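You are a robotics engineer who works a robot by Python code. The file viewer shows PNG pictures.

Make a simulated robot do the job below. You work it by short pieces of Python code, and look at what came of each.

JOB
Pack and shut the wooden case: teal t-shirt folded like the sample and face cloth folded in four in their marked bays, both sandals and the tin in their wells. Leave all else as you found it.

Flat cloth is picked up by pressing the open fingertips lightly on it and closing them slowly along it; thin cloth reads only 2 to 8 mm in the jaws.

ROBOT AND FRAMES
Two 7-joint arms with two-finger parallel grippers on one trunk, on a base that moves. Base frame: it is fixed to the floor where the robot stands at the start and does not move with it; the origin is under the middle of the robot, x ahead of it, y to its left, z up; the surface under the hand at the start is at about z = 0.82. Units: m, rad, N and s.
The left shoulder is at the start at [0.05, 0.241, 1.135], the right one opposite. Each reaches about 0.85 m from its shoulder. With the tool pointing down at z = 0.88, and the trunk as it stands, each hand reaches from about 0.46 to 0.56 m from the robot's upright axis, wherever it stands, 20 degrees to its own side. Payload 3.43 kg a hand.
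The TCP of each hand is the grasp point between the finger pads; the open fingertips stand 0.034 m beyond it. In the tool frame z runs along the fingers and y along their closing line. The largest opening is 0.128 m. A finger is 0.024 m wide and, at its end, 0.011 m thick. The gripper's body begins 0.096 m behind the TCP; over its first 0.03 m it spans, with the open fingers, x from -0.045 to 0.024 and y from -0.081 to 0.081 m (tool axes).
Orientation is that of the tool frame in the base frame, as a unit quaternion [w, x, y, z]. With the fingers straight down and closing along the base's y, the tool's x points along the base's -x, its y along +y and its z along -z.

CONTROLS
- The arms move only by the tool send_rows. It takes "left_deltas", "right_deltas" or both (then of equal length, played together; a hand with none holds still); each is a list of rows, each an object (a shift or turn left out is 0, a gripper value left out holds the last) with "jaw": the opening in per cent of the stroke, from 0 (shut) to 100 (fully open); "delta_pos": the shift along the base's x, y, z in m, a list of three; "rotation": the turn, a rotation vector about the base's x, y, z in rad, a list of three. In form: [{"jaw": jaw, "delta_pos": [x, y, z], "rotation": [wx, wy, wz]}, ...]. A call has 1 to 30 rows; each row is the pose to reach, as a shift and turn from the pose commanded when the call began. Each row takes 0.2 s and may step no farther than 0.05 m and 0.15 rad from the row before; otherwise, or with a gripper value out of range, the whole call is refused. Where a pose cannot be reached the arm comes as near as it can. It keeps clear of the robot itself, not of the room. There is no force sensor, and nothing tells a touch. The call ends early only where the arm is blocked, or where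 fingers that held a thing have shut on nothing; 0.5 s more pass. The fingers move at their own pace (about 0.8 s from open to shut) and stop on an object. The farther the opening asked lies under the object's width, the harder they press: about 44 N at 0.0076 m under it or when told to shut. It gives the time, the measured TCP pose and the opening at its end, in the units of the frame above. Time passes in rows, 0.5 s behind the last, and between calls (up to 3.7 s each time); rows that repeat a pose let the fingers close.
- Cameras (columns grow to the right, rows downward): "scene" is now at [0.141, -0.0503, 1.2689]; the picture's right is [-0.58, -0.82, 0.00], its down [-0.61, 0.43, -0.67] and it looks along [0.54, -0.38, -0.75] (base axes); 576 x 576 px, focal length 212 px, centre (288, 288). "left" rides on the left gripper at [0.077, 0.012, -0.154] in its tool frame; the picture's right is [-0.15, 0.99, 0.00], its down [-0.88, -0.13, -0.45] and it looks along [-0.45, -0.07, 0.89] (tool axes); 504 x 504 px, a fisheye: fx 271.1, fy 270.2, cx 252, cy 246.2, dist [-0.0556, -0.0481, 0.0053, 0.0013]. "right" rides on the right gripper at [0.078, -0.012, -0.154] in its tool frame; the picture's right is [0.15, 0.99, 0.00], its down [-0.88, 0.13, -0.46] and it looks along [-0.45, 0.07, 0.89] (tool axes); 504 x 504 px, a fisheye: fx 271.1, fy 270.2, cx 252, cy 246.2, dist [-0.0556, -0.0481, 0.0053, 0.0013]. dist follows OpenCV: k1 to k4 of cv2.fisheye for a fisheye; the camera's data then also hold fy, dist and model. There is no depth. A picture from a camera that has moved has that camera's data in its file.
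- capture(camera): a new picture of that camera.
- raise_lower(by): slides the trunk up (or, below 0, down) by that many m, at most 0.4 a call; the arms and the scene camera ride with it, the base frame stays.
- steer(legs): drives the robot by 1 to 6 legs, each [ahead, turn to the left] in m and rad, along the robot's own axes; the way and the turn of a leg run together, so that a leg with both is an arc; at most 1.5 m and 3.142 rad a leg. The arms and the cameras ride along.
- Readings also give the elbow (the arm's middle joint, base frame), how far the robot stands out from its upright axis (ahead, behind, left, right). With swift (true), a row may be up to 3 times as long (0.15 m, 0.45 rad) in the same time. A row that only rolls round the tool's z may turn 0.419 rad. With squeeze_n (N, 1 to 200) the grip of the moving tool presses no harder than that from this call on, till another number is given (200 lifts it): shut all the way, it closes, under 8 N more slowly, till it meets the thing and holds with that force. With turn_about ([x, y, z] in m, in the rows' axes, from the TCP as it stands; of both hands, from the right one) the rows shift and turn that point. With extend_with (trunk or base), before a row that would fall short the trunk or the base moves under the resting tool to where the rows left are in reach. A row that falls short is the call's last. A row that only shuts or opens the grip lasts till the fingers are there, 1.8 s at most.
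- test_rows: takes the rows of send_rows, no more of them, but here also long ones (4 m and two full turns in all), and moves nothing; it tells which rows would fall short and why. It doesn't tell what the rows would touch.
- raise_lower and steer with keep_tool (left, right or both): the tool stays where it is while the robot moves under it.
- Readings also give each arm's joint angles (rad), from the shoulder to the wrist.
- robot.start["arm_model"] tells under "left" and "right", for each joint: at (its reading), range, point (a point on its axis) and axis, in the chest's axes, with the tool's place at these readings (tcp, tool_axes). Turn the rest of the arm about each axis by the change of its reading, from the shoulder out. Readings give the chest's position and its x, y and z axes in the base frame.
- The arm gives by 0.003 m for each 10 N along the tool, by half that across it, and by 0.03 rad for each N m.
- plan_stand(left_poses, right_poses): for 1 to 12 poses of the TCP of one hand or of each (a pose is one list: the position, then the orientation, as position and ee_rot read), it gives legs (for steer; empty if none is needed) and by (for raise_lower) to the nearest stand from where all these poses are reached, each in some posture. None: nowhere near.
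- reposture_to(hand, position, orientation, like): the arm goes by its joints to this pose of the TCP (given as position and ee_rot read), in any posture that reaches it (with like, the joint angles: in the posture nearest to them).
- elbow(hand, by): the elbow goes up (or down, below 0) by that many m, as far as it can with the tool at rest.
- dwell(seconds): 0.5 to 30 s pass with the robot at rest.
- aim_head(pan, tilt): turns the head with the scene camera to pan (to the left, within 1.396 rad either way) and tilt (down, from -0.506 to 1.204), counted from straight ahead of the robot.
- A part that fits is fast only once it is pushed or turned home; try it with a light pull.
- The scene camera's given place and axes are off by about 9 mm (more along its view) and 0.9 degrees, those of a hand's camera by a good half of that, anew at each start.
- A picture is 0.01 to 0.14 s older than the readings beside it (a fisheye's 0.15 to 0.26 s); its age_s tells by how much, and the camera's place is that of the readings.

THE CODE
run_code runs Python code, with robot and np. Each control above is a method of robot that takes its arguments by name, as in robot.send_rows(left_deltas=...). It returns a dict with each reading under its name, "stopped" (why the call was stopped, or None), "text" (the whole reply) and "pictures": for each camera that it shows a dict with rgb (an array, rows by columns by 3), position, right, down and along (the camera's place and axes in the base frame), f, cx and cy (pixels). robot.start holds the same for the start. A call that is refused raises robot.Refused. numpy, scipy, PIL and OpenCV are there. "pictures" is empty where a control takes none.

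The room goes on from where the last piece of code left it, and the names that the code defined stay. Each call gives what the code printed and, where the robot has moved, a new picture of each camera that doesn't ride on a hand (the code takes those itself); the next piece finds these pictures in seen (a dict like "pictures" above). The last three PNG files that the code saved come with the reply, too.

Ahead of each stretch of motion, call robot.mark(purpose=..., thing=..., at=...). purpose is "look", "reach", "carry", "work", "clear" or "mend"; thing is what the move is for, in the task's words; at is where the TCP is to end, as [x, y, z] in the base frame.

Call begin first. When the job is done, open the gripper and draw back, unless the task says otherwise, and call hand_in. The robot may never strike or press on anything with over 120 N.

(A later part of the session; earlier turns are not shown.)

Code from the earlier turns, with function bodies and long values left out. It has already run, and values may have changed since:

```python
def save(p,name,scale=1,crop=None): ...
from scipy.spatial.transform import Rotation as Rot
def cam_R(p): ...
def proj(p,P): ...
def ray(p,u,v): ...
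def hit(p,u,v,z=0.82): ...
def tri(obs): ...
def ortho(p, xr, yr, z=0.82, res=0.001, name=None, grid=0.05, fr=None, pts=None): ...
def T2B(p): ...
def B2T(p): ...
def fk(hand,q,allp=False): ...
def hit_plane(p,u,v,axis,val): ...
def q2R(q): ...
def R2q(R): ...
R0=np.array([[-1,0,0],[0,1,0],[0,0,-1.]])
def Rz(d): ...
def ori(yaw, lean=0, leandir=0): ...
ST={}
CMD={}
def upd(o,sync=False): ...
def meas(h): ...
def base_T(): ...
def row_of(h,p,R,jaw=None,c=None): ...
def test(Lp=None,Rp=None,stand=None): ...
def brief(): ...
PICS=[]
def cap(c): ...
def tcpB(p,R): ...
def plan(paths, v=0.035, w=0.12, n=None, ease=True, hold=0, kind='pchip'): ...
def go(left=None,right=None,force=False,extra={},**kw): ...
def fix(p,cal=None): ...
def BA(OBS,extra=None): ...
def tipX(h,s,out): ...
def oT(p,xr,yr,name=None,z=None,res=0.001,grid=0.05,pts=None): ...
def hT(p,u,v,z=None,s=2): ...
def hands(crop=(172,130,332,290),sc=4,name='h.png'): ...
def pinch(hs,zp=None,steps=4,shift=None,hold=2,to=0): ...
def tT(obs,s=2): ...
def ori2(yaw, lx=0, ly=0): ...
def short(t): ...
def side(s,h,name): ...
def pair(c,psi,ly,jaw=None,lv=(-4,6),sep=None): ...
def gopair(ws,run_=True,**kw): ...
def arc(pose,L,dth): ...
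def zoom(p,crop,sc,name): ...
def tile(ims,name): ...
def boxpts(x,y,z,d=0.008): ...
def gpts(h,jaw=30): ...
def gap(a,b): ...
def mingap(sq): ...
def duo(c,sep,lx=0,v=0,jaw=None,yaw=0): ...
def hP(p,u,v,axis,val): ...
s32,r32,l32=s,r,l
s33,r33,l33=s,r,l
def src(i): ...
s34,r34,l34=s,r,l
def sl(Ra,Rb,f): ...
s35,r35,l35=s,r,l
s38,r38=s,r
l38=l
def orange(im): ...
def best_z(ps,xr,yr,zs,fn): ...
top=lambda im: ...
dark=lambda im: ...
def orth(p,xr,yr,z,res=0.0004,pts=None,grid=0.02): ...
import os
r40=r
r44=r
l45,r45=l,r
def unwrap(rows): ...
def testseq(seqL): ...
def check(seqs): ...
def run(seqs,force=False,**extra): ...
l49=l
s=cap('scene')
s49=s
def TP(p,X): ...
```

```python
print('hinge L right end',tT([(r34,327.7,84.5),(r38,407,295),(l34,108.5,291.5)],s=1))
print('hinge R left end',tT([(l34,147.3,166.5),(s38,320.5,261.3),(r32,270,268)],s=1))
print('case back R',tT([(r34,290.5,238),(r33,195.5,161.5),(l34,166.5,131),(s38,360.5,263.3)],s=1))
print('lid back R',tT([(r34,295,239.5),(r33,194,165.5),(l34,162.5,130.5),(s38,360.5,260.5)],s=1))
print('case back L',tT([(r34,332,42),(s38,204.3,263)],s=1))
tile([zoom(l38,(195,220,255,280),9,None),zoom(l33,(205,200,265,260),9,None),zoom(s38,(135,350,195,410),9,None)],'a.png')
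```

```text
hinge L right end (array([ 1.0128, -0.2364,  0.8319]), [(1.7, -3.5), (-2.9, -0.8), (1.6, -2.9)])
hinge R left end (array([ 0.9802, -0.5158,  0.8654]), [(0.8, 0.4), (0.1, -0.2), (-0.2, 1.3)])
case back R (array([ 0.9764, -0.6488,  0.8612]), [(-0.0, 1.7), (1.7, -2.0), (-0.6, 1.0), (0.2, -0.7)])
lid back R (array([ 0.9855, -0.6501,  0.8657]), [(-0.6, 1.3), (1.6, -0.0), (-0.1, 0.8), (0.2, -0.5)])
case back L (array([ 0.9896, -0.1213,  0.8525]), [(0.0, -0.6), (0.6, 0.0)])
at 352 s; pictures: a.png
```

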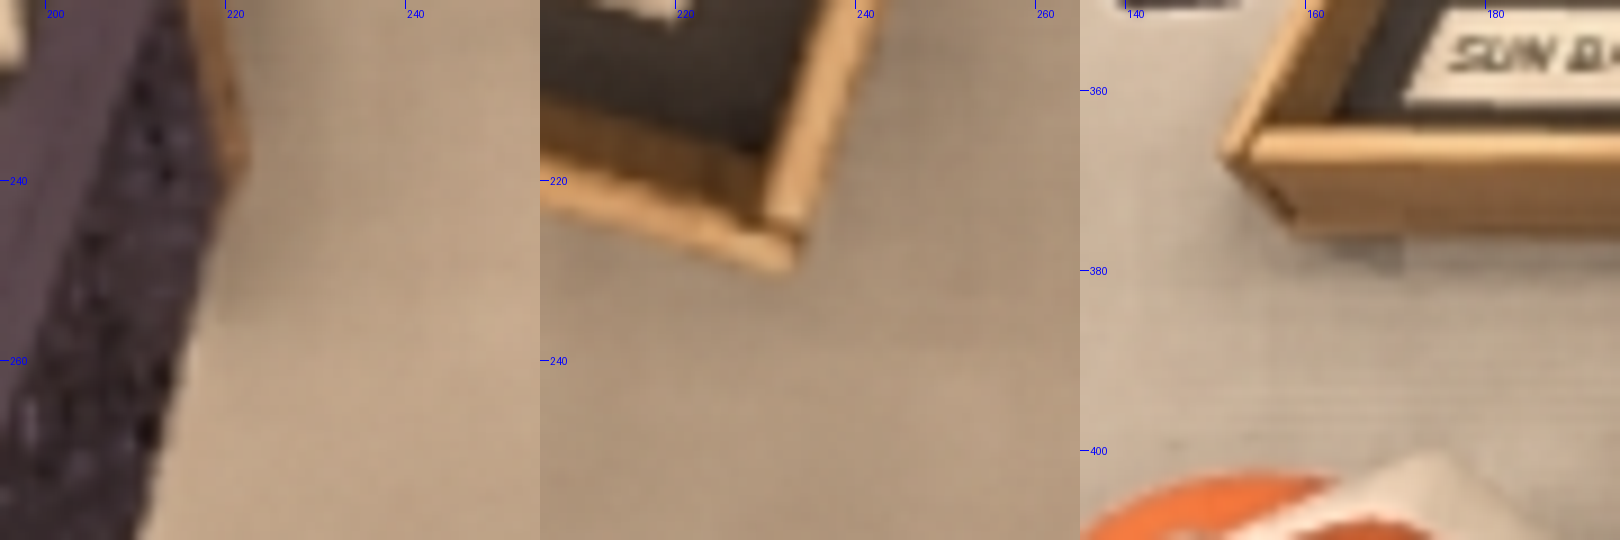

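```python
H=np.array([0.985,0,0.858]); RAD=0.374
def rn(th):
    t=np.radians(th); return np.array([-np.cos(t),0,np.sin(t)]),np.array([np.sin(t),0,np.cos(t)])
def Rlid(phi,psi,side):
    B=np.c_[[0,side,0],[0,0,side],[1,0,0]].astype(float)   # x, y, z of the tool
    return Rot.from_euler('y',-phi,degrees=True).as_matrix()@Rz(psi)@B
print(np.linalg.det(Rlid(0,0,1)),np.linalg.det(Rlid(0,0,-1)))
def clampP(th,y,ins=0.02): 
    r_,n_=rn(th); return H+RAD*r_+ins*n_+[0,y,0]
def restP(th,y,phi,psi,side,g,ins=0.02):
    r_,n_=rn(th); R=Rlid(phi,psi,side); f=np.radians(phi); u=np.array([-np.sin(f),0,np.cos(f)])
    E=[H+(RAD+k*0.004)*r_+[0,y,0] for k in(-1,1)]; e=min(E,key=lambda q:q@u)
    return e+R[:,2]*ins+u*g/2,R
def lidpath(side,y,psi_end,phi_end):
    P=[(np.array([0.80,-0.10,1.10]),Rlid(-45,0,side),40),(clampP(105.5,y,-0.05),Rlid(-15.5,0,side),40)]
    for th in (105.5,95,85,75,68): P.append((clampP(th,y),Rlid(90-th,0,side),10))
    for th in (58,48,38,28,18,10,3):
        f=(68-th)/65; phi=22+(phi_end-22)*min(1,f*1.25); psi=psi_end*f
        p,R=restP(th,y,phi,psi,side,0.05); P.append((p,R,40))
    P.append((p-R[:,2]*0.04,R,40))
    return P
def rtest(P,h='left',other=None):
    sq=plan({h:P},v=0.045,w=0.14)[h]; n=len(sq); idx=np.unique(np.round(np.linspace(0,n-1,min(n,30))).astype(int))
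    kw={h+'_deltas':unwrap([row_of(h,*sq[i][:2]) for i in idx])}
    return short(robot.test_rows(**kw)['text'])[:230]
for side in(1,-1):
  for y,ps,ph in[(-0.2,-50,-22),(-0.2,-65,-25),(-0.2,-35,-35),(-0.33,-55,-25)]:
    P=lidpath(side,y,ps,ph)
    if side==-1: P=[(np.array([0.72,-0.25,1.0]),ori2(180,0,0),40)]+P
    print(side,y,ps,ph,rtest(P))
```

```text
1.0 1.0
1 -0.2 -50 -22 left hand would fall short: row 19, 20, 21, 22, 23, 24, 25, 26, 27 (row 19: joint 5, 7 at its end (1 is at the shoulder); short by 0.04 m and 0.122 rad; another posture of the arm reaches the last pose; with extend_with the robot 
1 -0.2 -65 -25 left hand would fall short: row 18, 19, 20, 21, 22, 23, 24 (row 18: joint 5, 7 at its end (1 is at the shoulder); short by 0.021 m and 0.07 rad; another posture of the arm reaches the last pose; with extend_with the robot looks fo
1 -0.2 -35 -35 left hand would fall short: row 19, 20, 21, 22, 23, 24, 25, 26, 27, 28, 29, 30 (row 19: joint 5, 7 at its end (1 is at the shoulder); short by 0.051 m and 0.157 rad; another posture of the arm reaches the last pose; with extend_wi
1 -0.33 -55 -25 left hand would fall short: row 19, 20, 21, 22, 23, 24, 25, 26, 27, 28, 29, 30 (row 19: joint 5, 7 at its end (1 is at the shoulder); short by 0.03 m and 0.087 rad; another posture of the arm reaches the last pose; with extend_wit
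-1 -0.2 -50 -22 left hand would fall short: row 22, 23, 24, 25, 26, 27, 28 (row 22: joint 5 at its end (1 is at the shoulder); short by 0.049 m and 0.192 rad; another posture of the arm reaches the last pose; with extend_with the robot looks for 
-1 -0.2 -65 -25 left hand would fall short: row 21, 22, 23, 24, 25, 26 (row 21: joint 5 at its end (1 is at the shoulder); short by 0.016 m and 0.052 rad; another posture of the arm reaches the last pose; with extend_with the robot looks for a pl
-1 -0.2 -35 -35 left hand would fall short: row 22, 23, 24, 25, 26, 27, 28, 29, 30 (row 22: joint 5 at its end (1 is at the shoulder); short by 0.05 m and 0.192 rad; another posture of the arm reaches the last pose; with extend_with the robot loo
-1 -0.33 -55 -25 left hand would fall short: row 23, 24, 25, 26, 27, 28, 29, 30 (row 23: joint 3, 5 at its end (1 is at the shoulder); short by 0.025 m and 0.07 rad; another posture of the arm reaches the last pose; with extend_with the robot look
at 352 s; pictures: scene
```

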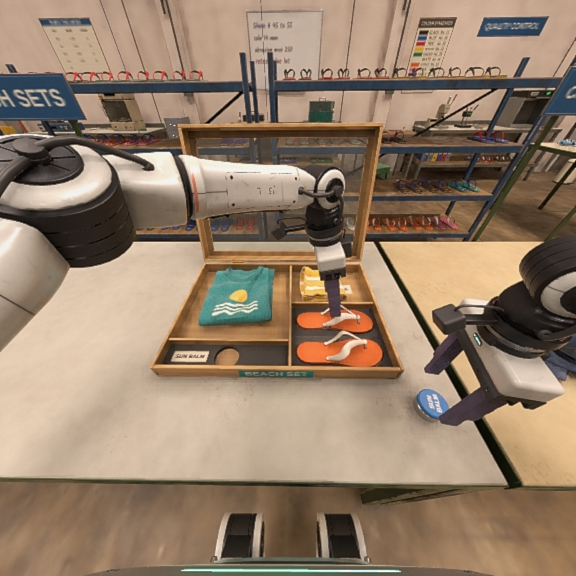

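```python
def lidpath(side,y,psi0,phis,psis,thc=70):
    P=[(np.array([0.80,-0.10,1.10]),Rlid(-45,psi0,side),40),(clampP(105.5,y,0)-Rlid(-15.5,psi0,side)[:,2]*0.05,Rlid(-15.5,psi0,side),40)]
    if side==-1: P=[(np.array([0.72,-0.25,1.0]),ori2(180,0,0),40)]+P
    for th in np.linspace(105.5,thc,4):
        R=Rlid(90-th,psi0,side); P.append((clampP(th,y,0)+R[:,2]*0.02,R,10))
    for th,phi,psi in zip((60,50,40,30,20,10,3),phis,psis):
        p,R=restP(th,y,phi,psi,side,0.05); P.append((p,R,40))
    P.append((p-R[:,2]*0.04,R,40))
    return P
for side in(1,-1):
  for y,p0,phis,psis in[(-0.2,0,(0,-12,-20,-22,-22,-22,-22),(-20,-40,-55,-62,-65,-65,-65)),
                        (-0.2,-15,(0,-12,-20,-22,-22,-22,-22),(-35,-50,-60,-65,-65,-65,-65)),
                        (-0.33,-12,(0,-12,-20,-22,-22,-22,-22),(-30,-45,-55,-62,-65,-65,-65)),
                        (-0.2,0,(-5,-20,-30,-35,-35,-35,-35),(-15,-30,-40,-45,-50,-50,-50))]:
    print(side,y,p0,rtest(lidpath(side,y,p0,phis,psis)))
```

```text
1 -0.2 0 left hand would fall short: row 17, 18, 19, 20 (row 17: joint 5, 7 at its end (1 is at the shoulder); short by 0.042 m and 0.122 rad; another posture of the arm reaches the last pose; with extend_with the robot looks for a place f
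1 -0.2 -15 OK
1 -0.33 -12 left hand would fall short: row 18, 19, 20, 21 (row 18: joint 5, 7 at its end (1 is at the shoulder); short by 0.05 m and 0.157 rad; another posture of the arm reaches the last pose; with extend_with the robot looks for a place fr
1 -0.2 0 left hand would fall short: row 17, 18, 19, 20, 21 (row 17: joint 5, 7 at its end (1 is at the shoulder); short by 0.018 m and 0.052 rad; another posture of the arm reaches the last pose; with extend_with the robot looks for a pla
-1 -0.2 0 left hand would fall short: row 20, 21, 22, 23, 24, 29, 30 (row 20: joint 5 at its end (1 is at the shoulder); short by 0.018 m and 0.052 rad; another posture of the arm reaches the last pose; with extend_with the robot looks for 
-1 -0.2 -15 OK
-1 -0.33 -12 left hand would fall short: row 21, 22, 23, 24 (row 21: joint 5 at its end (1 is at the shoulder); short by 0.032 m and 0.14 rad; another posture of the arm reaches the last pose; with extend_with the robot looks for a place from 
-1 -0.2 0 left hand would fall short: row 20, 21, 22, 23 (row 20: joint 5 at its end (1 is at the shoulder); short by 0.017 m and 0.052 rad; another posture of the arm reaches the last pose; with extend_with the robot looks for a place from
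at 352 s; pictures: scene
```

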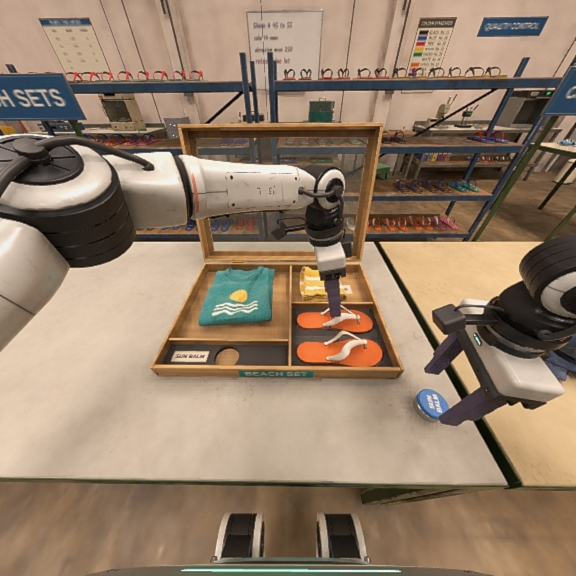

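```python
gt=np.array([0.5475,-0.6830,0.834]); Rt=ori2(-100)
RLw=Rlid(-45,-15,1)
Lp=[((0.76,-0.42,0.96),sl(CMD['left'][1],RLw,0.15),50),((0.78,-0.22,1.05),sl(CMD['left'][1],RLw,0.6),45),((0.82,-0.08,1.11),RLw,40)]
Rp=[((0.5483,-0.681,0.872),Rt,57),((0.5476,-0.683,0.851),Rt,55),(gt,Rt,52)]
sq=plan({'left':Lp,'right':Rp},v=0.042,w=0.13,kind='pchip'); print(len(sq['left']),mingap(sq))
robot.mark(purpose="reach", thing="tin", at=list(map(float,tcpB(gt,Rt))))
o=run(sq,squeeze_n=15)
ra=cap('right')
o=run({'right':[(gt,Rt,20)]},force=True,squeeze_n=15); brief()
r50=cap('right'); l50=cap('left')
tile([zoom(ra,(170,140,330,300),5,None),zoom(r50,(170,140,330,300),5,None)],'h.png'); save(l50,'l.png',2)
```

```text
14 0.11980165225044065
t 357.4 base [ 0.231 -0.418  0.39 ] chest z 1.1356 out [0.62, 0.28, 0.59, 0.59] stopped None
left tip [ 0.82   -0.0797  1.1098] err [-0.   0.3 -0.2] dir [ 0.68 -0.26 -0.68] w 0.052 q [2.328, 1.22, -1.993, 1.737, -1.388, 1.014, 1.97] elb [0.37 0.11 1.22]
right tip [ 0.5477 -0.6826  0.8342] err [0.2 0.4 0.2] dir [-0. -0. -1.] w 0.0512 q [1.716, 1.232, -1.859, 2.363, -1.642, 1.433, -0.264] elb [ 0.41 -0.94  1.15]
at 357 s; pictures: scene, h.png, l.png
```

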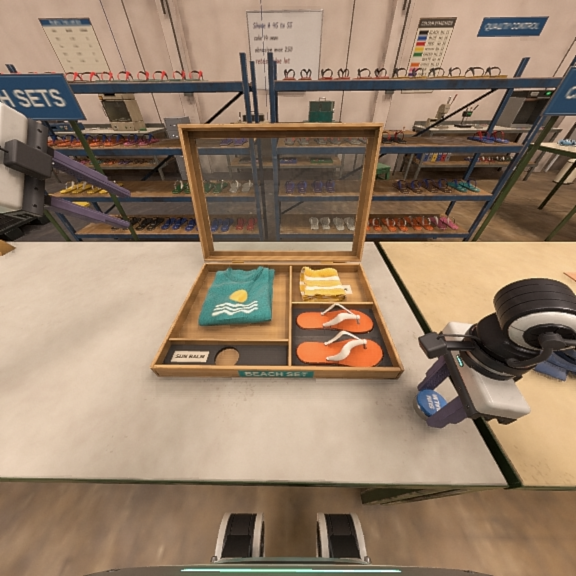

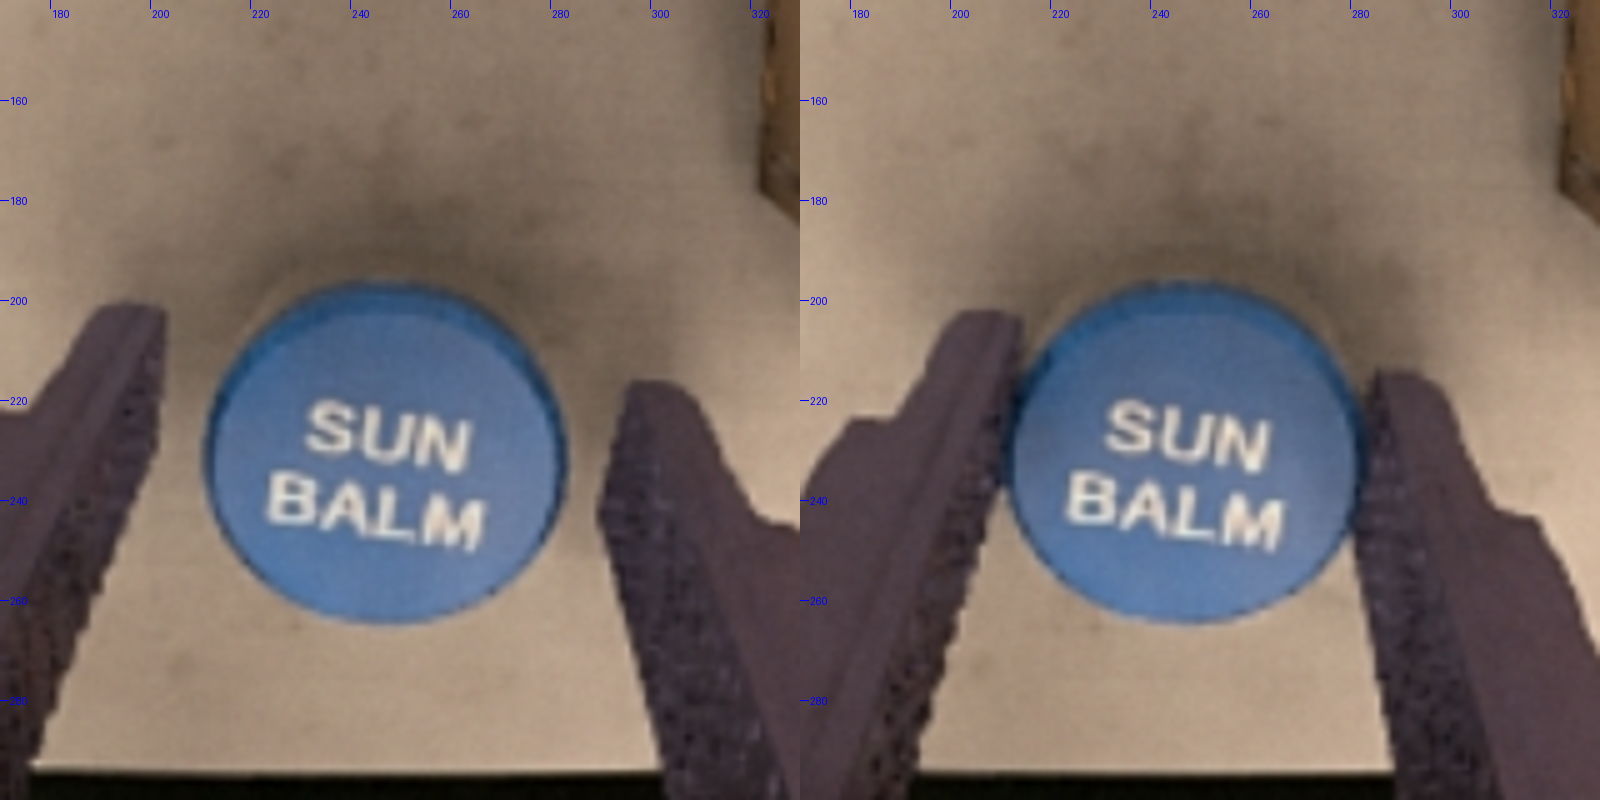

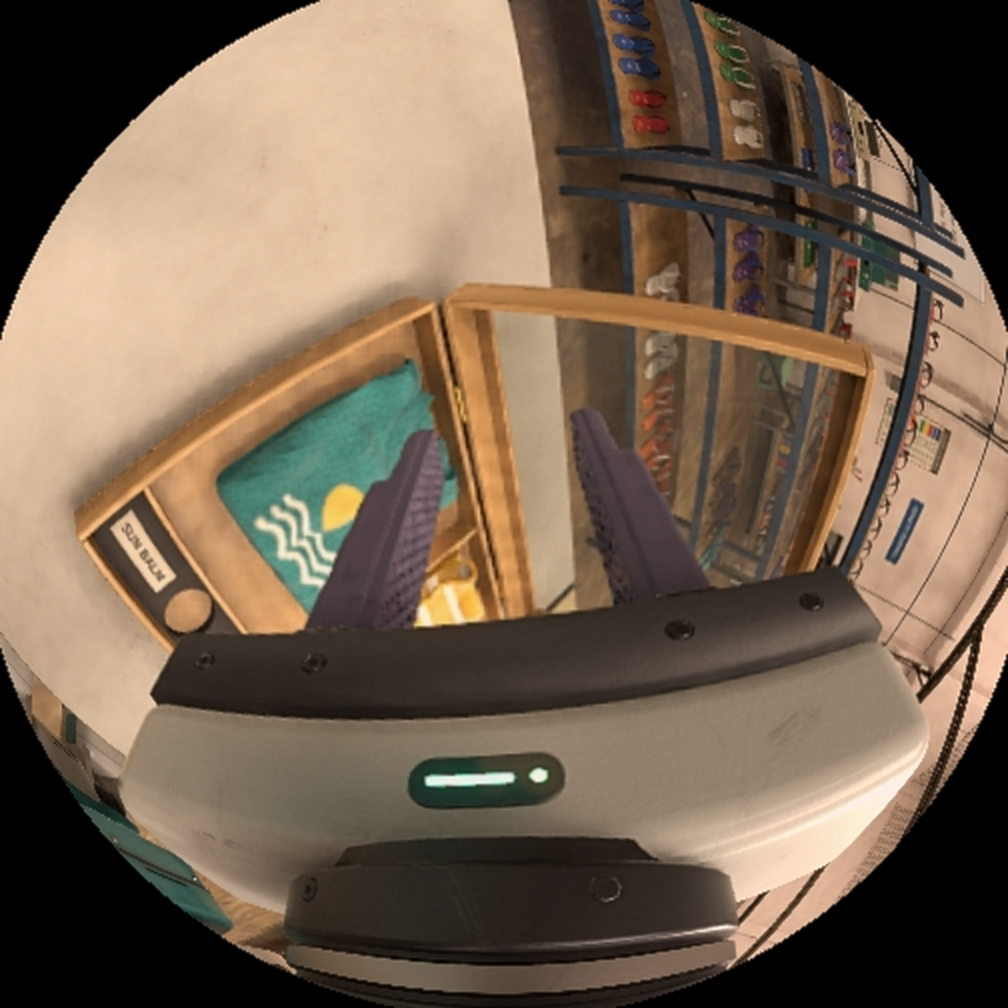

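```python
Rt2=ori2(-180); wt=np.array([0.6475,-0.2705,0.841])
P=[((0.55,-0.675,0.875),ori2(-103),20),((0.585,-0.52,0.915),ori2(-132),20),((0.63,-0.33,0.908),ori2(-170),20),((0.6475,-0.2705,0.878),Rt2,20)]
sq=plan({'right':P},v=[0.02,0.04,0.04,0.022],w=0.13); print(len(sq['right']),mingap(sq))
robot.mark(purpose="carry", thing="tin", at=list(map(float,tcpB(wt,Rt2))))
o=run(sq); brief()
r=cap('right'); r51=r; l=cap('left'); s=cap('scene')
xr,yr=(0.60,0.70),(-0.32,-0.22)
tile([orth(r,xr,yr,0.836,res=0.0002),orth(r,xr,yr,0.894,res=0.0002),orth(r50,(0.4975,0.5975),(-0.733,-0.633),0.85,res=0.0002)],'a.png'); os.remove('t.png')
tile([zoom(r,(170,130,330,290),5,None),zoom(s,(190,310,270,390),10,None)],'h.png')
```

```text
17 0.1424038575961768
t 361.1 base [ 0.231 -0.418  0.39 ] chest z 1.1345 out [0.62, 0.28, 0.59, 0.3] stopped None
left tip [ 0.82   -0.0796  1.1098] err [ 0.   0.4 -0.2] dir [ 0.68 -0.26 -0.68] w 0.052 q [2.33, 1.218, -1.991, 1.735, -1.386, 1.018, 1.97] elb [0.37 0.11 1.21]
right tip [ 0.6472 -0.2703  0.8777] err [-0.3  0.2 -0.3] dir [-0. -0. -1.] w 0.0512 q [1.747, -0.253, -1.751, 1.155, -1.319, 1.44, 1.381] elb [ 0.57 -0.56  1.18]
at 361 s; pictures: scene, a.png, h.png
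```

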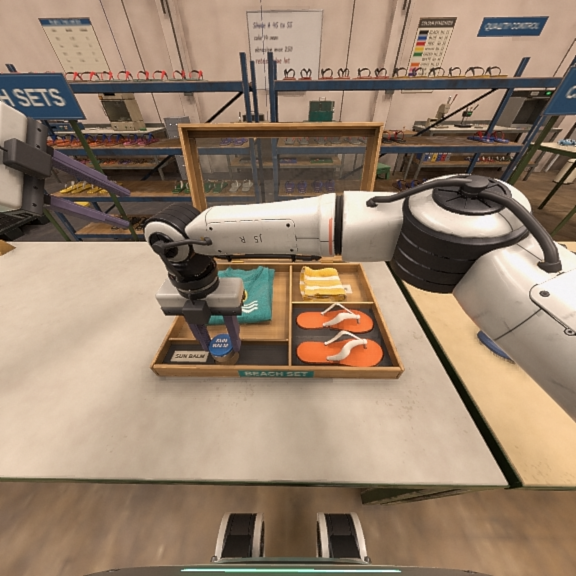

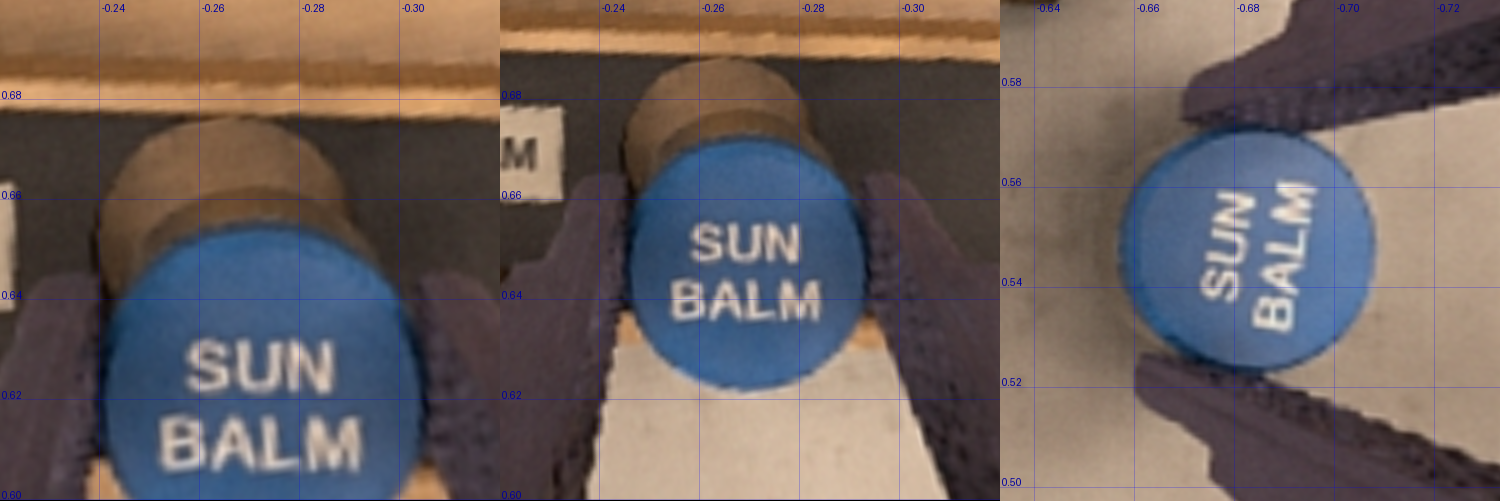

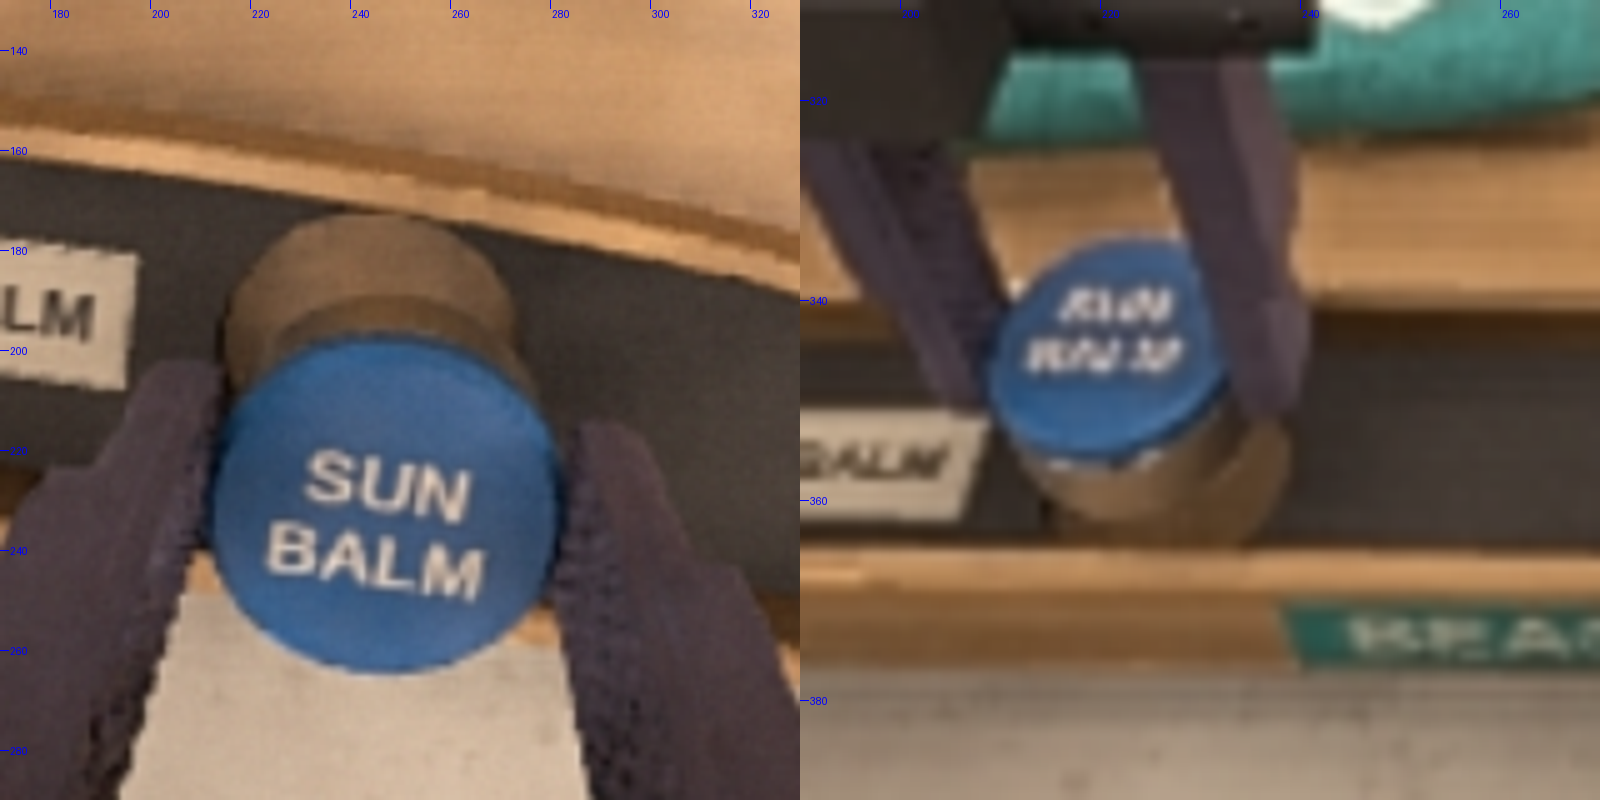

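```python
wt=np.array([0.6495,-0.2682,0.8412])
robot.mark(purpose="carry", thing="tin", at=list(map(float,tcpB(wt,Rt2))))
o=go(right=[(wt+[0,0,0.014],Rt2,20),(wt,Rt2,20)],v=[0.012,0.005]); brief()
r=cap('right'); r52=r; s=cap('scene')
tile([zoom(r51,(190,160,310,280),5,None),zoom(r,(190,160,310,280),5,None),zoom(s,(200,320,260,380),10,None)],'h.png')
```

```text
t 362.8 base [ 0.231 -0.418  0.39 ] chest z 1.1345 out [0.62, 0.28, 0.59, 0.3] stopped None
left tip [ 0.82   -0.0797  1.1098] err [-0.   0.3 -0.2] dir [ 0.68 -0.26 -0.68] w 0.052 q [2.33, 1.22, -1.991, 1.735, -1.386, 1.018, 1.97] elb [0.37 0.11 1.21]
right tip [ 0.6494 -0.2679  0.8409] err [-0.1  0.3 -0.3] dir [-0. -0. -1.] w 0.0512 q [1.682, -0.269, -1.801, 1.136, -1.36, 1.382, 1.375] elb [ 0.57 -0.55  1.16]
at 363 s; pictures: scene, h.png
```

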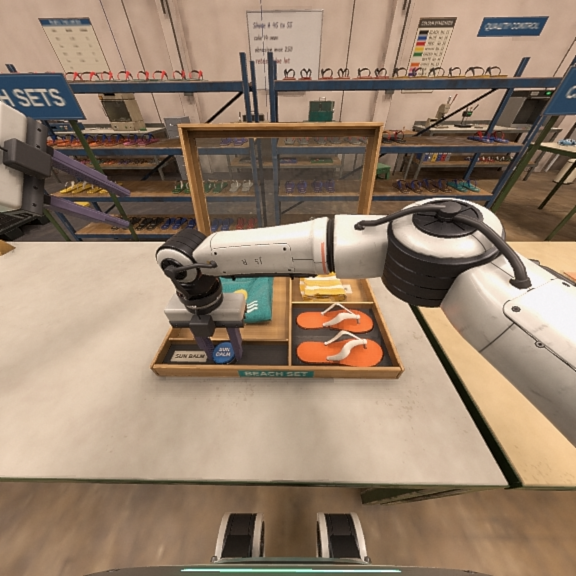

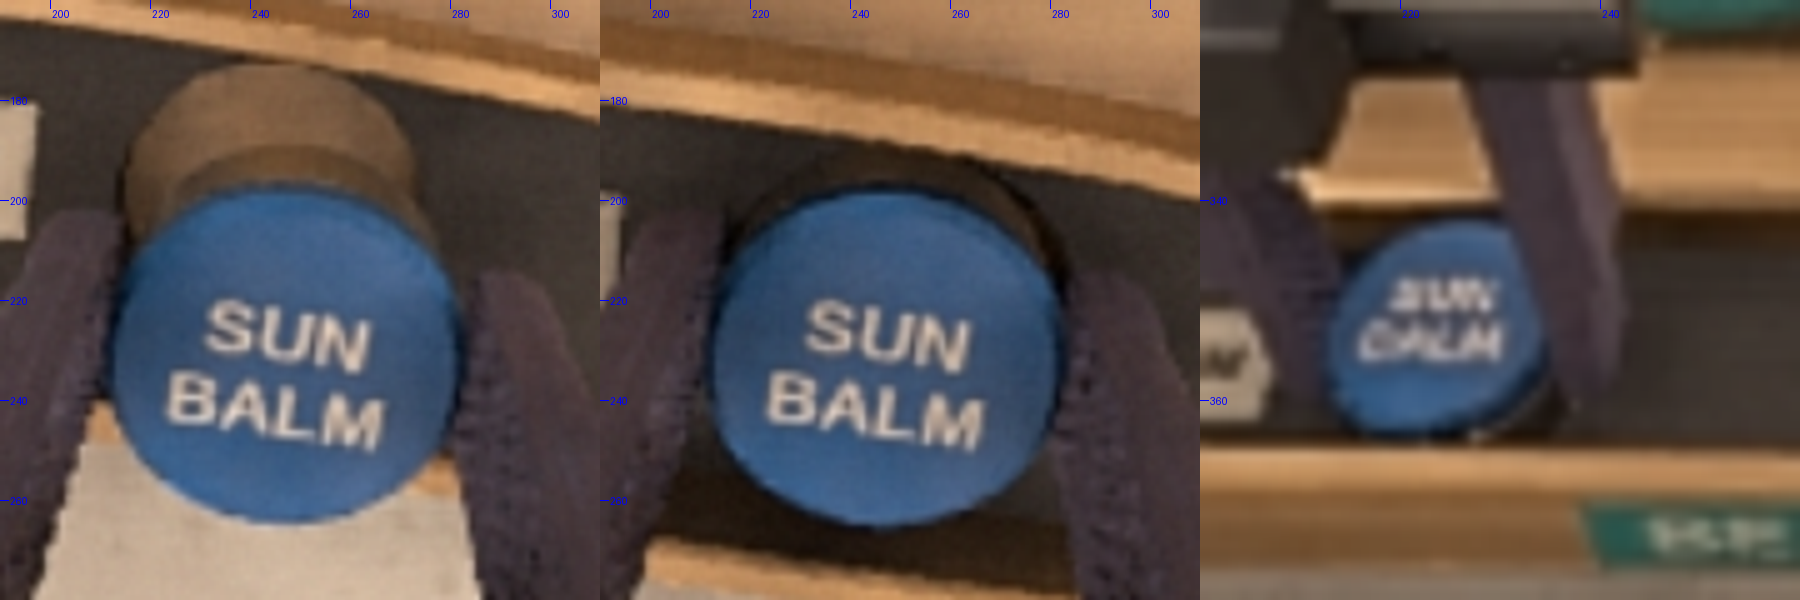

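```python
robot.mark(purpose="clear", thing="tin", at=list(map(float,tcpB((0.52,-0.58,0.98),R0))))
o=run({'right':[(wt,Rt2,52),(wt+[0,0,0.004],Rt2,54),(wt+[0,0,0.018],Rt2,55),(wt+[0,0,0.04],Rt2,55),(wt+[-0.003,-0.006,0.058],Rt2,55)]},squeeze_n=200)
r=cap('right'); r53=r; s=cap('scene')
YL=-0.2; RL0=Rlid(-15.5,-15,1); pre=clampP(105.5,YL,0)-RL0[:,2]*0.035
Lp=[((0.92,-0.125,1.19),Rlid(-30,-15,1),35),(pre,RL0,30)]
Rp=[((0.59,-0.42,0.955),ori2(-150),55),((0.52,-0.58,0.98),ori2(-115),55)]
sq=plan({'left':Lp,'right':Rp},v=0.04,w=0.13,kind='cubic'); print(len(sq['left']),mingap(sq))
robot.mark(purpose="reach", thing="lid of the wooden case", at=list(map(float,tcpB(clampP(105.5,YL),RL0))))
o=run(sq); brief()
l=cap('left'); l53=l; s53=cap('scene')
save(l,'l.png',2); zoom(s53,(140,230,420,390),4,'s.png'); zoom(r,(170,120,330,280),5,'h.png')
```

```text
11 0.14151666153638878
t 367.5 base [ 0.231 -0.418  0.39 ] chest z 1.1353 out [0.83, 0.28, 0.46, 0.52] stopped None
left tip [ 1.0525 -0.191   1.2273] err [ 0.2 -0.1 -0.1] dir [ 0.93 -0.26 -0.26] w 0.039 q [2.037, 0.581, -1.915, 1.04, -1.532, 0.414, 1.981] elb [ 0.52 -0.02  1.25]
right tip [ 0.5198 -0.5802  0.9798] err [-0.2 -0.2 -0.2] dir [ 0.  0. -1.] w 0.0691 q [1.909, 0.853, -1.454, 2.344, -1.15, 1.674, 0.396] elb [ 0.49 -0.88  1.21]
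at 368 s; pictures: scene, l.png, s.png, h.png
```

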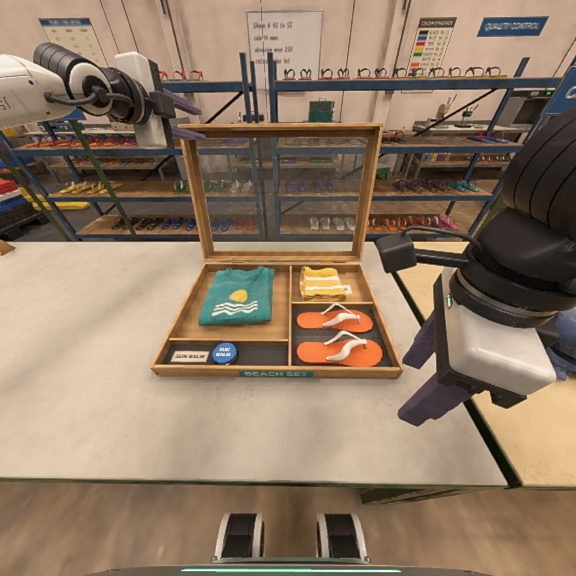

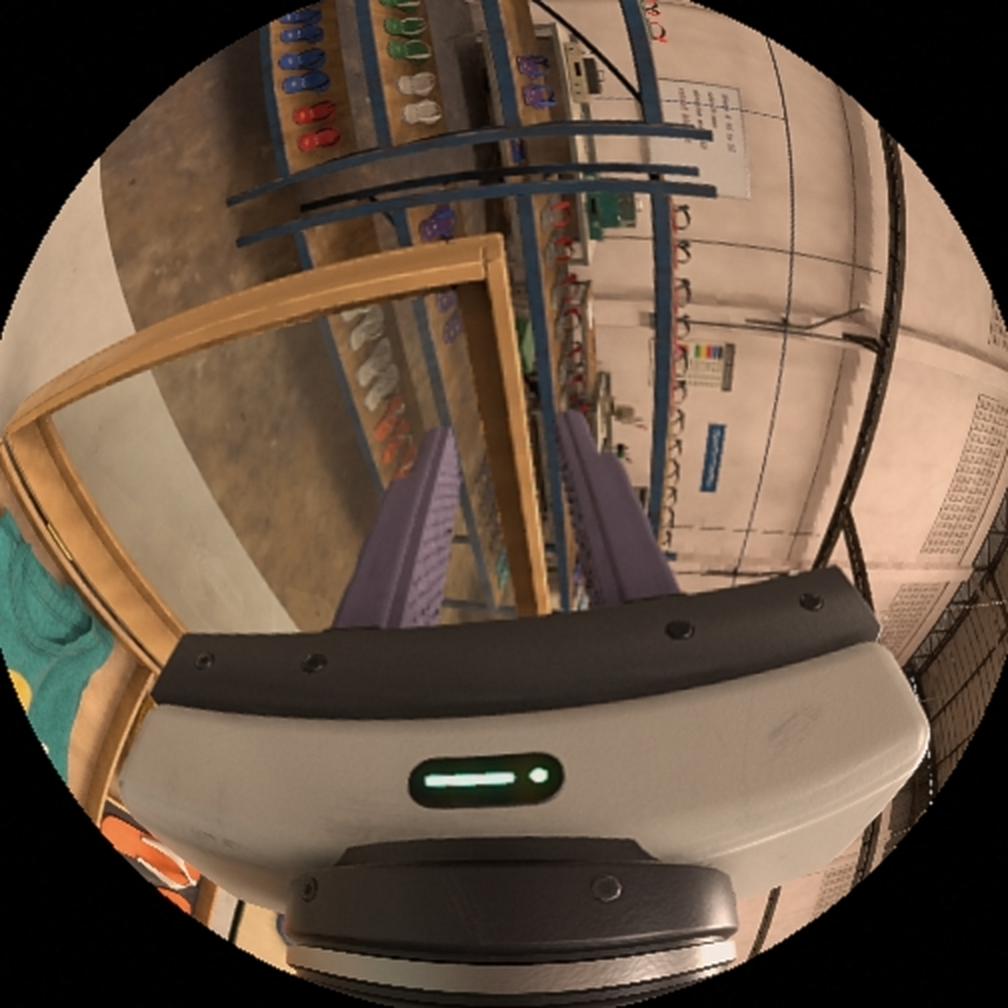

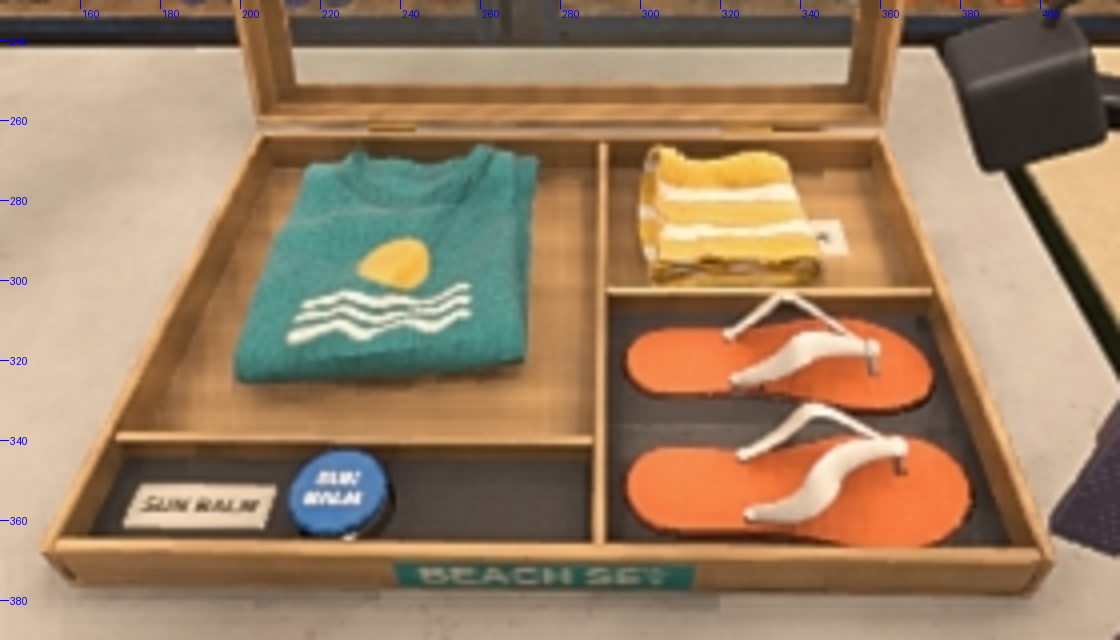

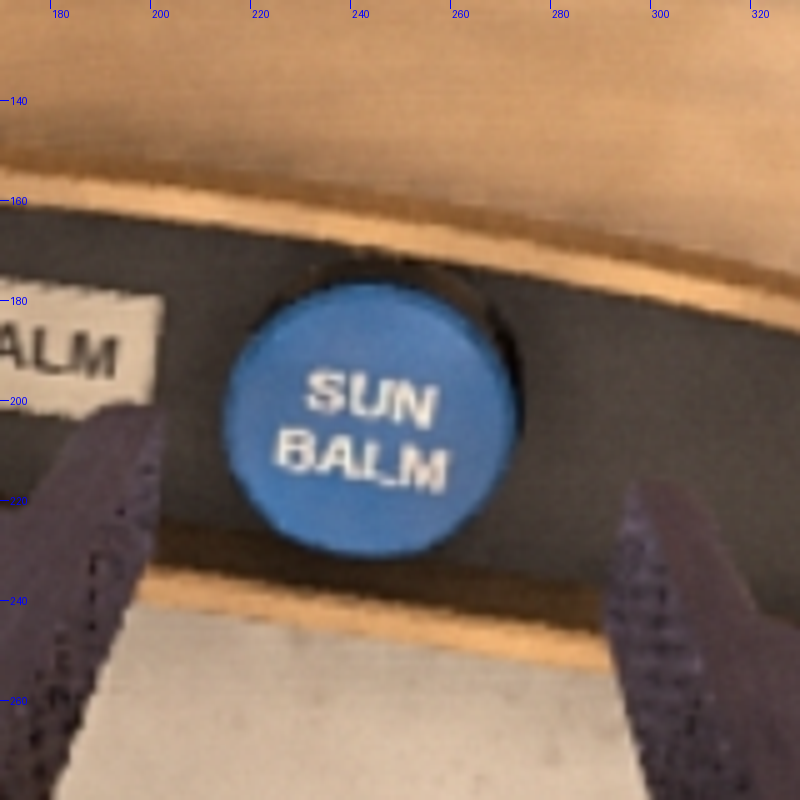

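```python
cands=[p for p in PICS if p['cam']=='scene' and abs(p['st']['clock']-33.2)<2]
sp=cands[0] if cands else PICS[24]
print(hT(s35,60,278,0.835,s=1))
tile([orth(sp,(0.68,1.06),(0.48,0.82),0.835,res=0.0006),orth(s53,(0.66,1.04),(-0.44,-0.10),0.845,res=0.0006)],'a.png'); os.remove('t.png')
zoom(l53,(215,100,295,180),10,'b.png'); zoom(l50,(400,150,460,210),10,'c.png')
```

```text
[0.8926 0.8198 0.835 ]
at 368 s; pictures: a.png, b.png, c.png
```

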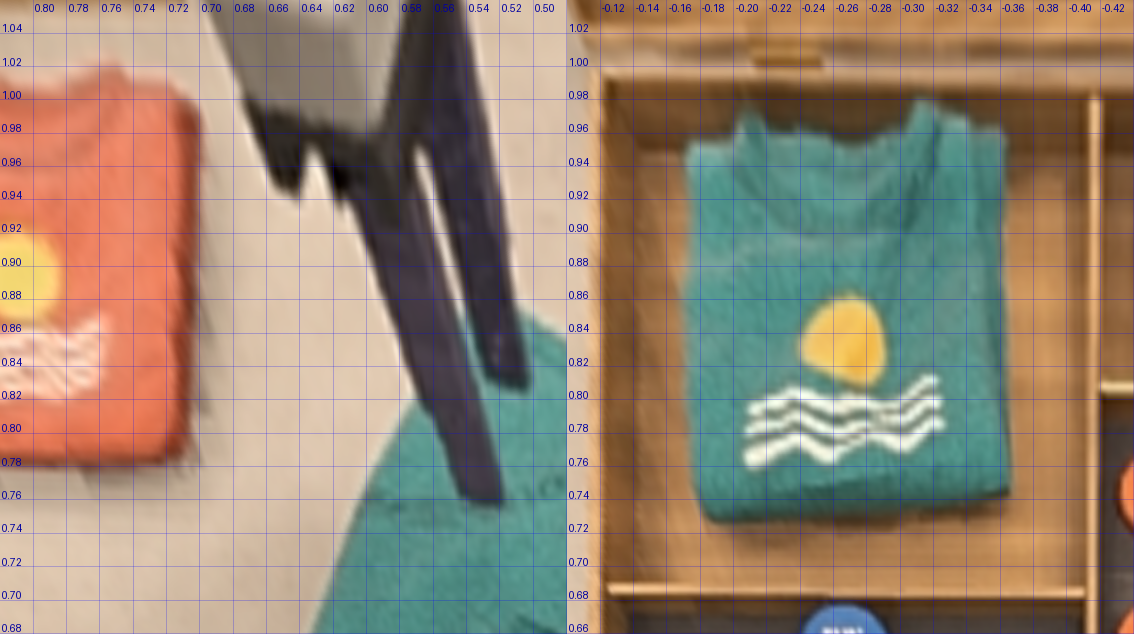

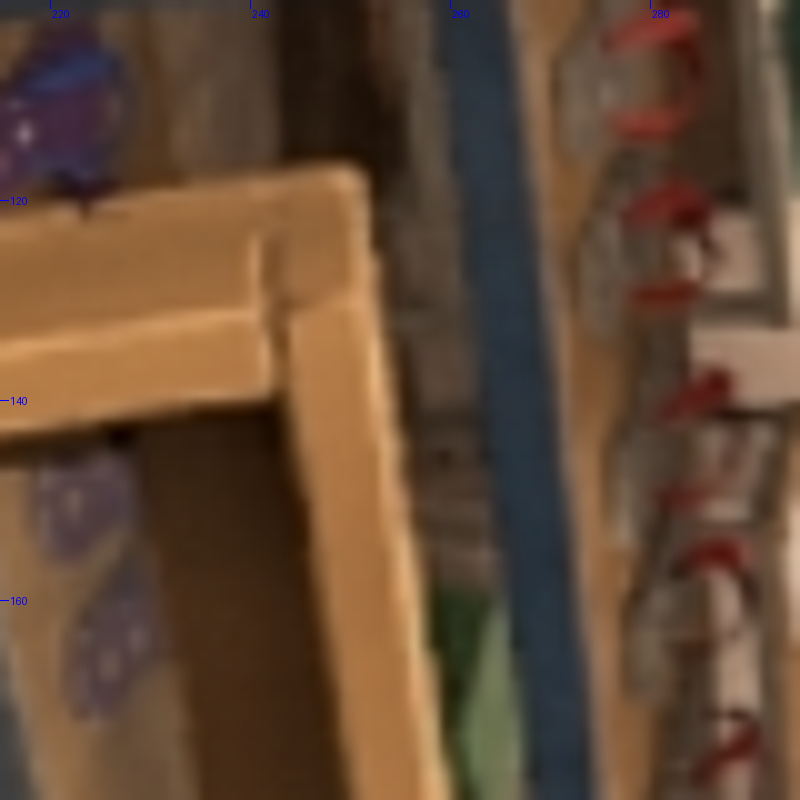

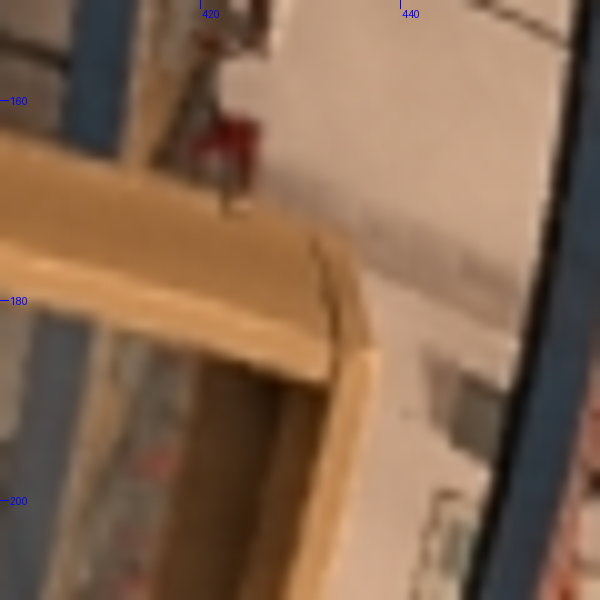

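```python
A_=tT([(l53,252.5,129),(l50,437.7,185),(s38,177.2,124.1),(s35,350.3,120.6)],s=1); print(A_)
B_=tT([(l53,243,140),(l50,433,188.5),(s38,181.5,128.3),(s35,353.6,124)],s=1); print(B_)
C_=tT([(l53,251,116.3),(l50,435,173.5),(s35,346.6,123.5)],s=1); print(C_)
print(hP(l53,251,116.3,1,A_[0][1]),hP(l53,252.5,129,1,A_[0][1]))
zoom(l50,(195,130,255,190),10,'a.png')
zoom(l50,(25,240,85,300),10,'b.png')
print('planned rim centre',clampP(105.5,YL,0))
for th in (105.5,): print(TP(l53,clampP(th,-0.13,0)),TP(l53,clampP(th,-0.2,0)),TP(l53,clampP(th,-0.3,0)))
zoom(l53,(210,160,310,310),6,'c.png')
```

```text
(array([ 1.0859, -0.1231,  1.2243]), [(-5.2, -2.2), (0.3, -0.4), (0.3, -0.2), (1.0, -1.3)])
(array([ 1.0842, -0.1321,  1.2164]), [(-4.3, -1.4), (-0.5, -0.2), (0.2, -0.7), (0.5, -1.2)])
(array([ 1.1368, -0.1266,  1.2128]), [(-1.6, -0.9), (-0.0, -1.0), (1.0, -0.7)])
[ 1.119  -0.1231  1.2191] [ 1.0791 -0.1231  1.2299]
planned rim centre [ 1.08494715 -0.2         1.21839779]
[240.9677857  135.66752107] [252.98332218 208.7718349 ] [264.47812492 281.27515667]
at 368 s; pictures: a.png, b.png, c.png
```

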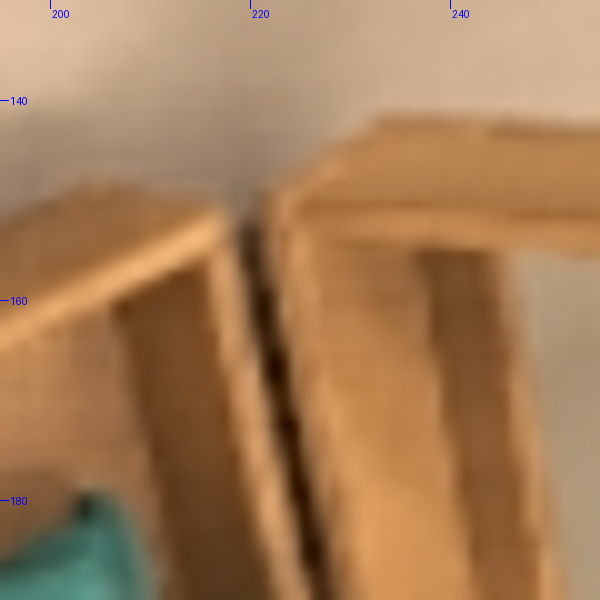

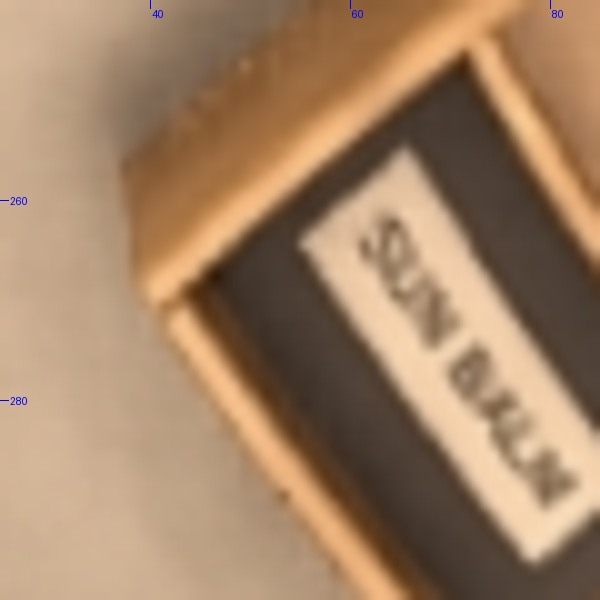

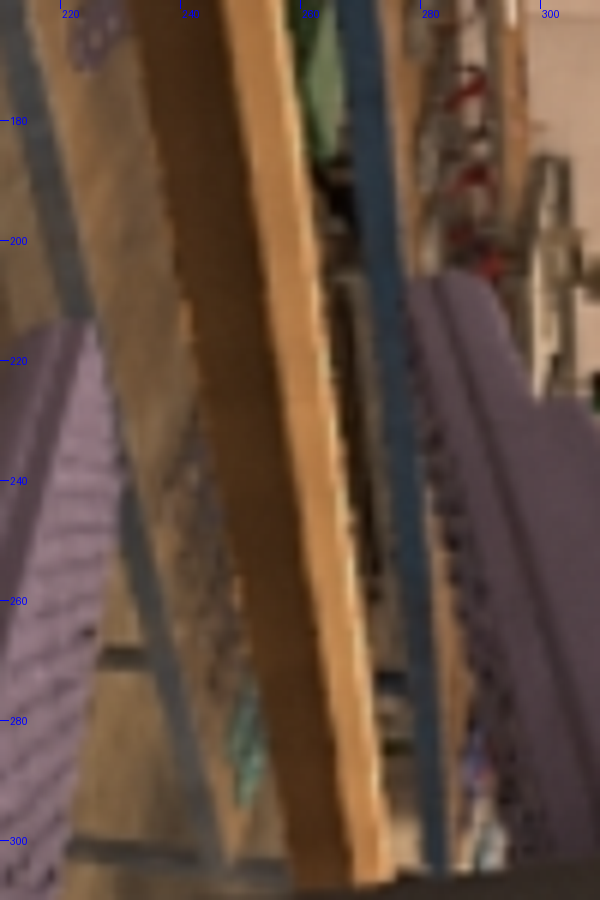

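```python
H=np.array([0.988,0,0.861]); RAD=0.3755; TH0=104.6
def cP(th,ins=0.018,psi=-15):
    R=Rlid(90-th,psi,1); return clampP(th,YL,0)+R[:,2]*ins,R
p0,R0_=cP(TH0)
robot.mark(purpose="reach", thing="lid of the wooden case", at=list(map(float,tcpB(p0,R0_))))
o=go(left=[(cP(TH0,-0.012)[0],R0_,29),(p0,R0_,24)],v=0.014,extra={'squeeze_n':18})
la=cap('left')
o=run({'left':[(p0,R0_,0)]},force=True,squeeze_n=18); brief()
lb=cap('left')
if 0.004<ST['left_width']<0.014:
    P=[(*cP(th),0) for th in (100,95,90)]
    robot.mark(purpose="work", thing="lid of the wooden case", at=list(map(float,tcpB(*P[-1][:2]))))
    o=go(left=P,v=0.016,kind='cubic'); brief()
lc=cap('left'); s=cap('scene')
tile([zoom(q,(180,100,320,300),4,None) for q in (la,lb,lc)],'h.png'); save(s,'s.png',2)
```

```text
t 370.9 base [ 0.231 -0.418  0.39 ] chest z 1.1354 out [0.88, 0.28, 0.4, 0.52] stopped None
left tip [ 1.0996 -0.2045  1.2193] err [ 0.2  0.2 -0.7] dir [ 0.93 -0.26 -0.25] w 0.0078 q [1.888, 0.386, -1.751, 0.67, -1.349, 0.445, 1.642] elb [ 0.56 -0.08  1.22]
right tip [ 0.52   -0.58    0.9798] err [-0.   0.  -0.2] dir [ 0. -0. -1.] w 0.0691 q [1.909, 0.853, -1.454, 2.344, -1.15, 1.674, 0.398] elb [ 0.49 -0.88  1.21]
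t 372.9 base [ 0.231 -0.418  0.39 ] chest z 1.1349 out [0.78, 0.28, 0.51, 0.52] stopped None
left tip [ 1.0053 -0.2038  1.2365] err [-0.1  0.9  0. ] dir [ 0.97 -0.25 -0.  ] w 0.0078 q [1.752, 0.799, -1.52, 1.48, -2.639, 0.476, 2.709] elb [0.5  0.03 1.18]
right tip [ 0.5196 -0.5798  0.9798] err [-0.4  0.2 -0.2] dir [ 0.  0. -1.] w 0.0691 q [1.911, 0.853, -1.452, 2.342, -1.15, 1.674, 0.398] elb [ 0.49 -0.88  1.21]
at 373 s; pictures: scene, h.png, s.png
```

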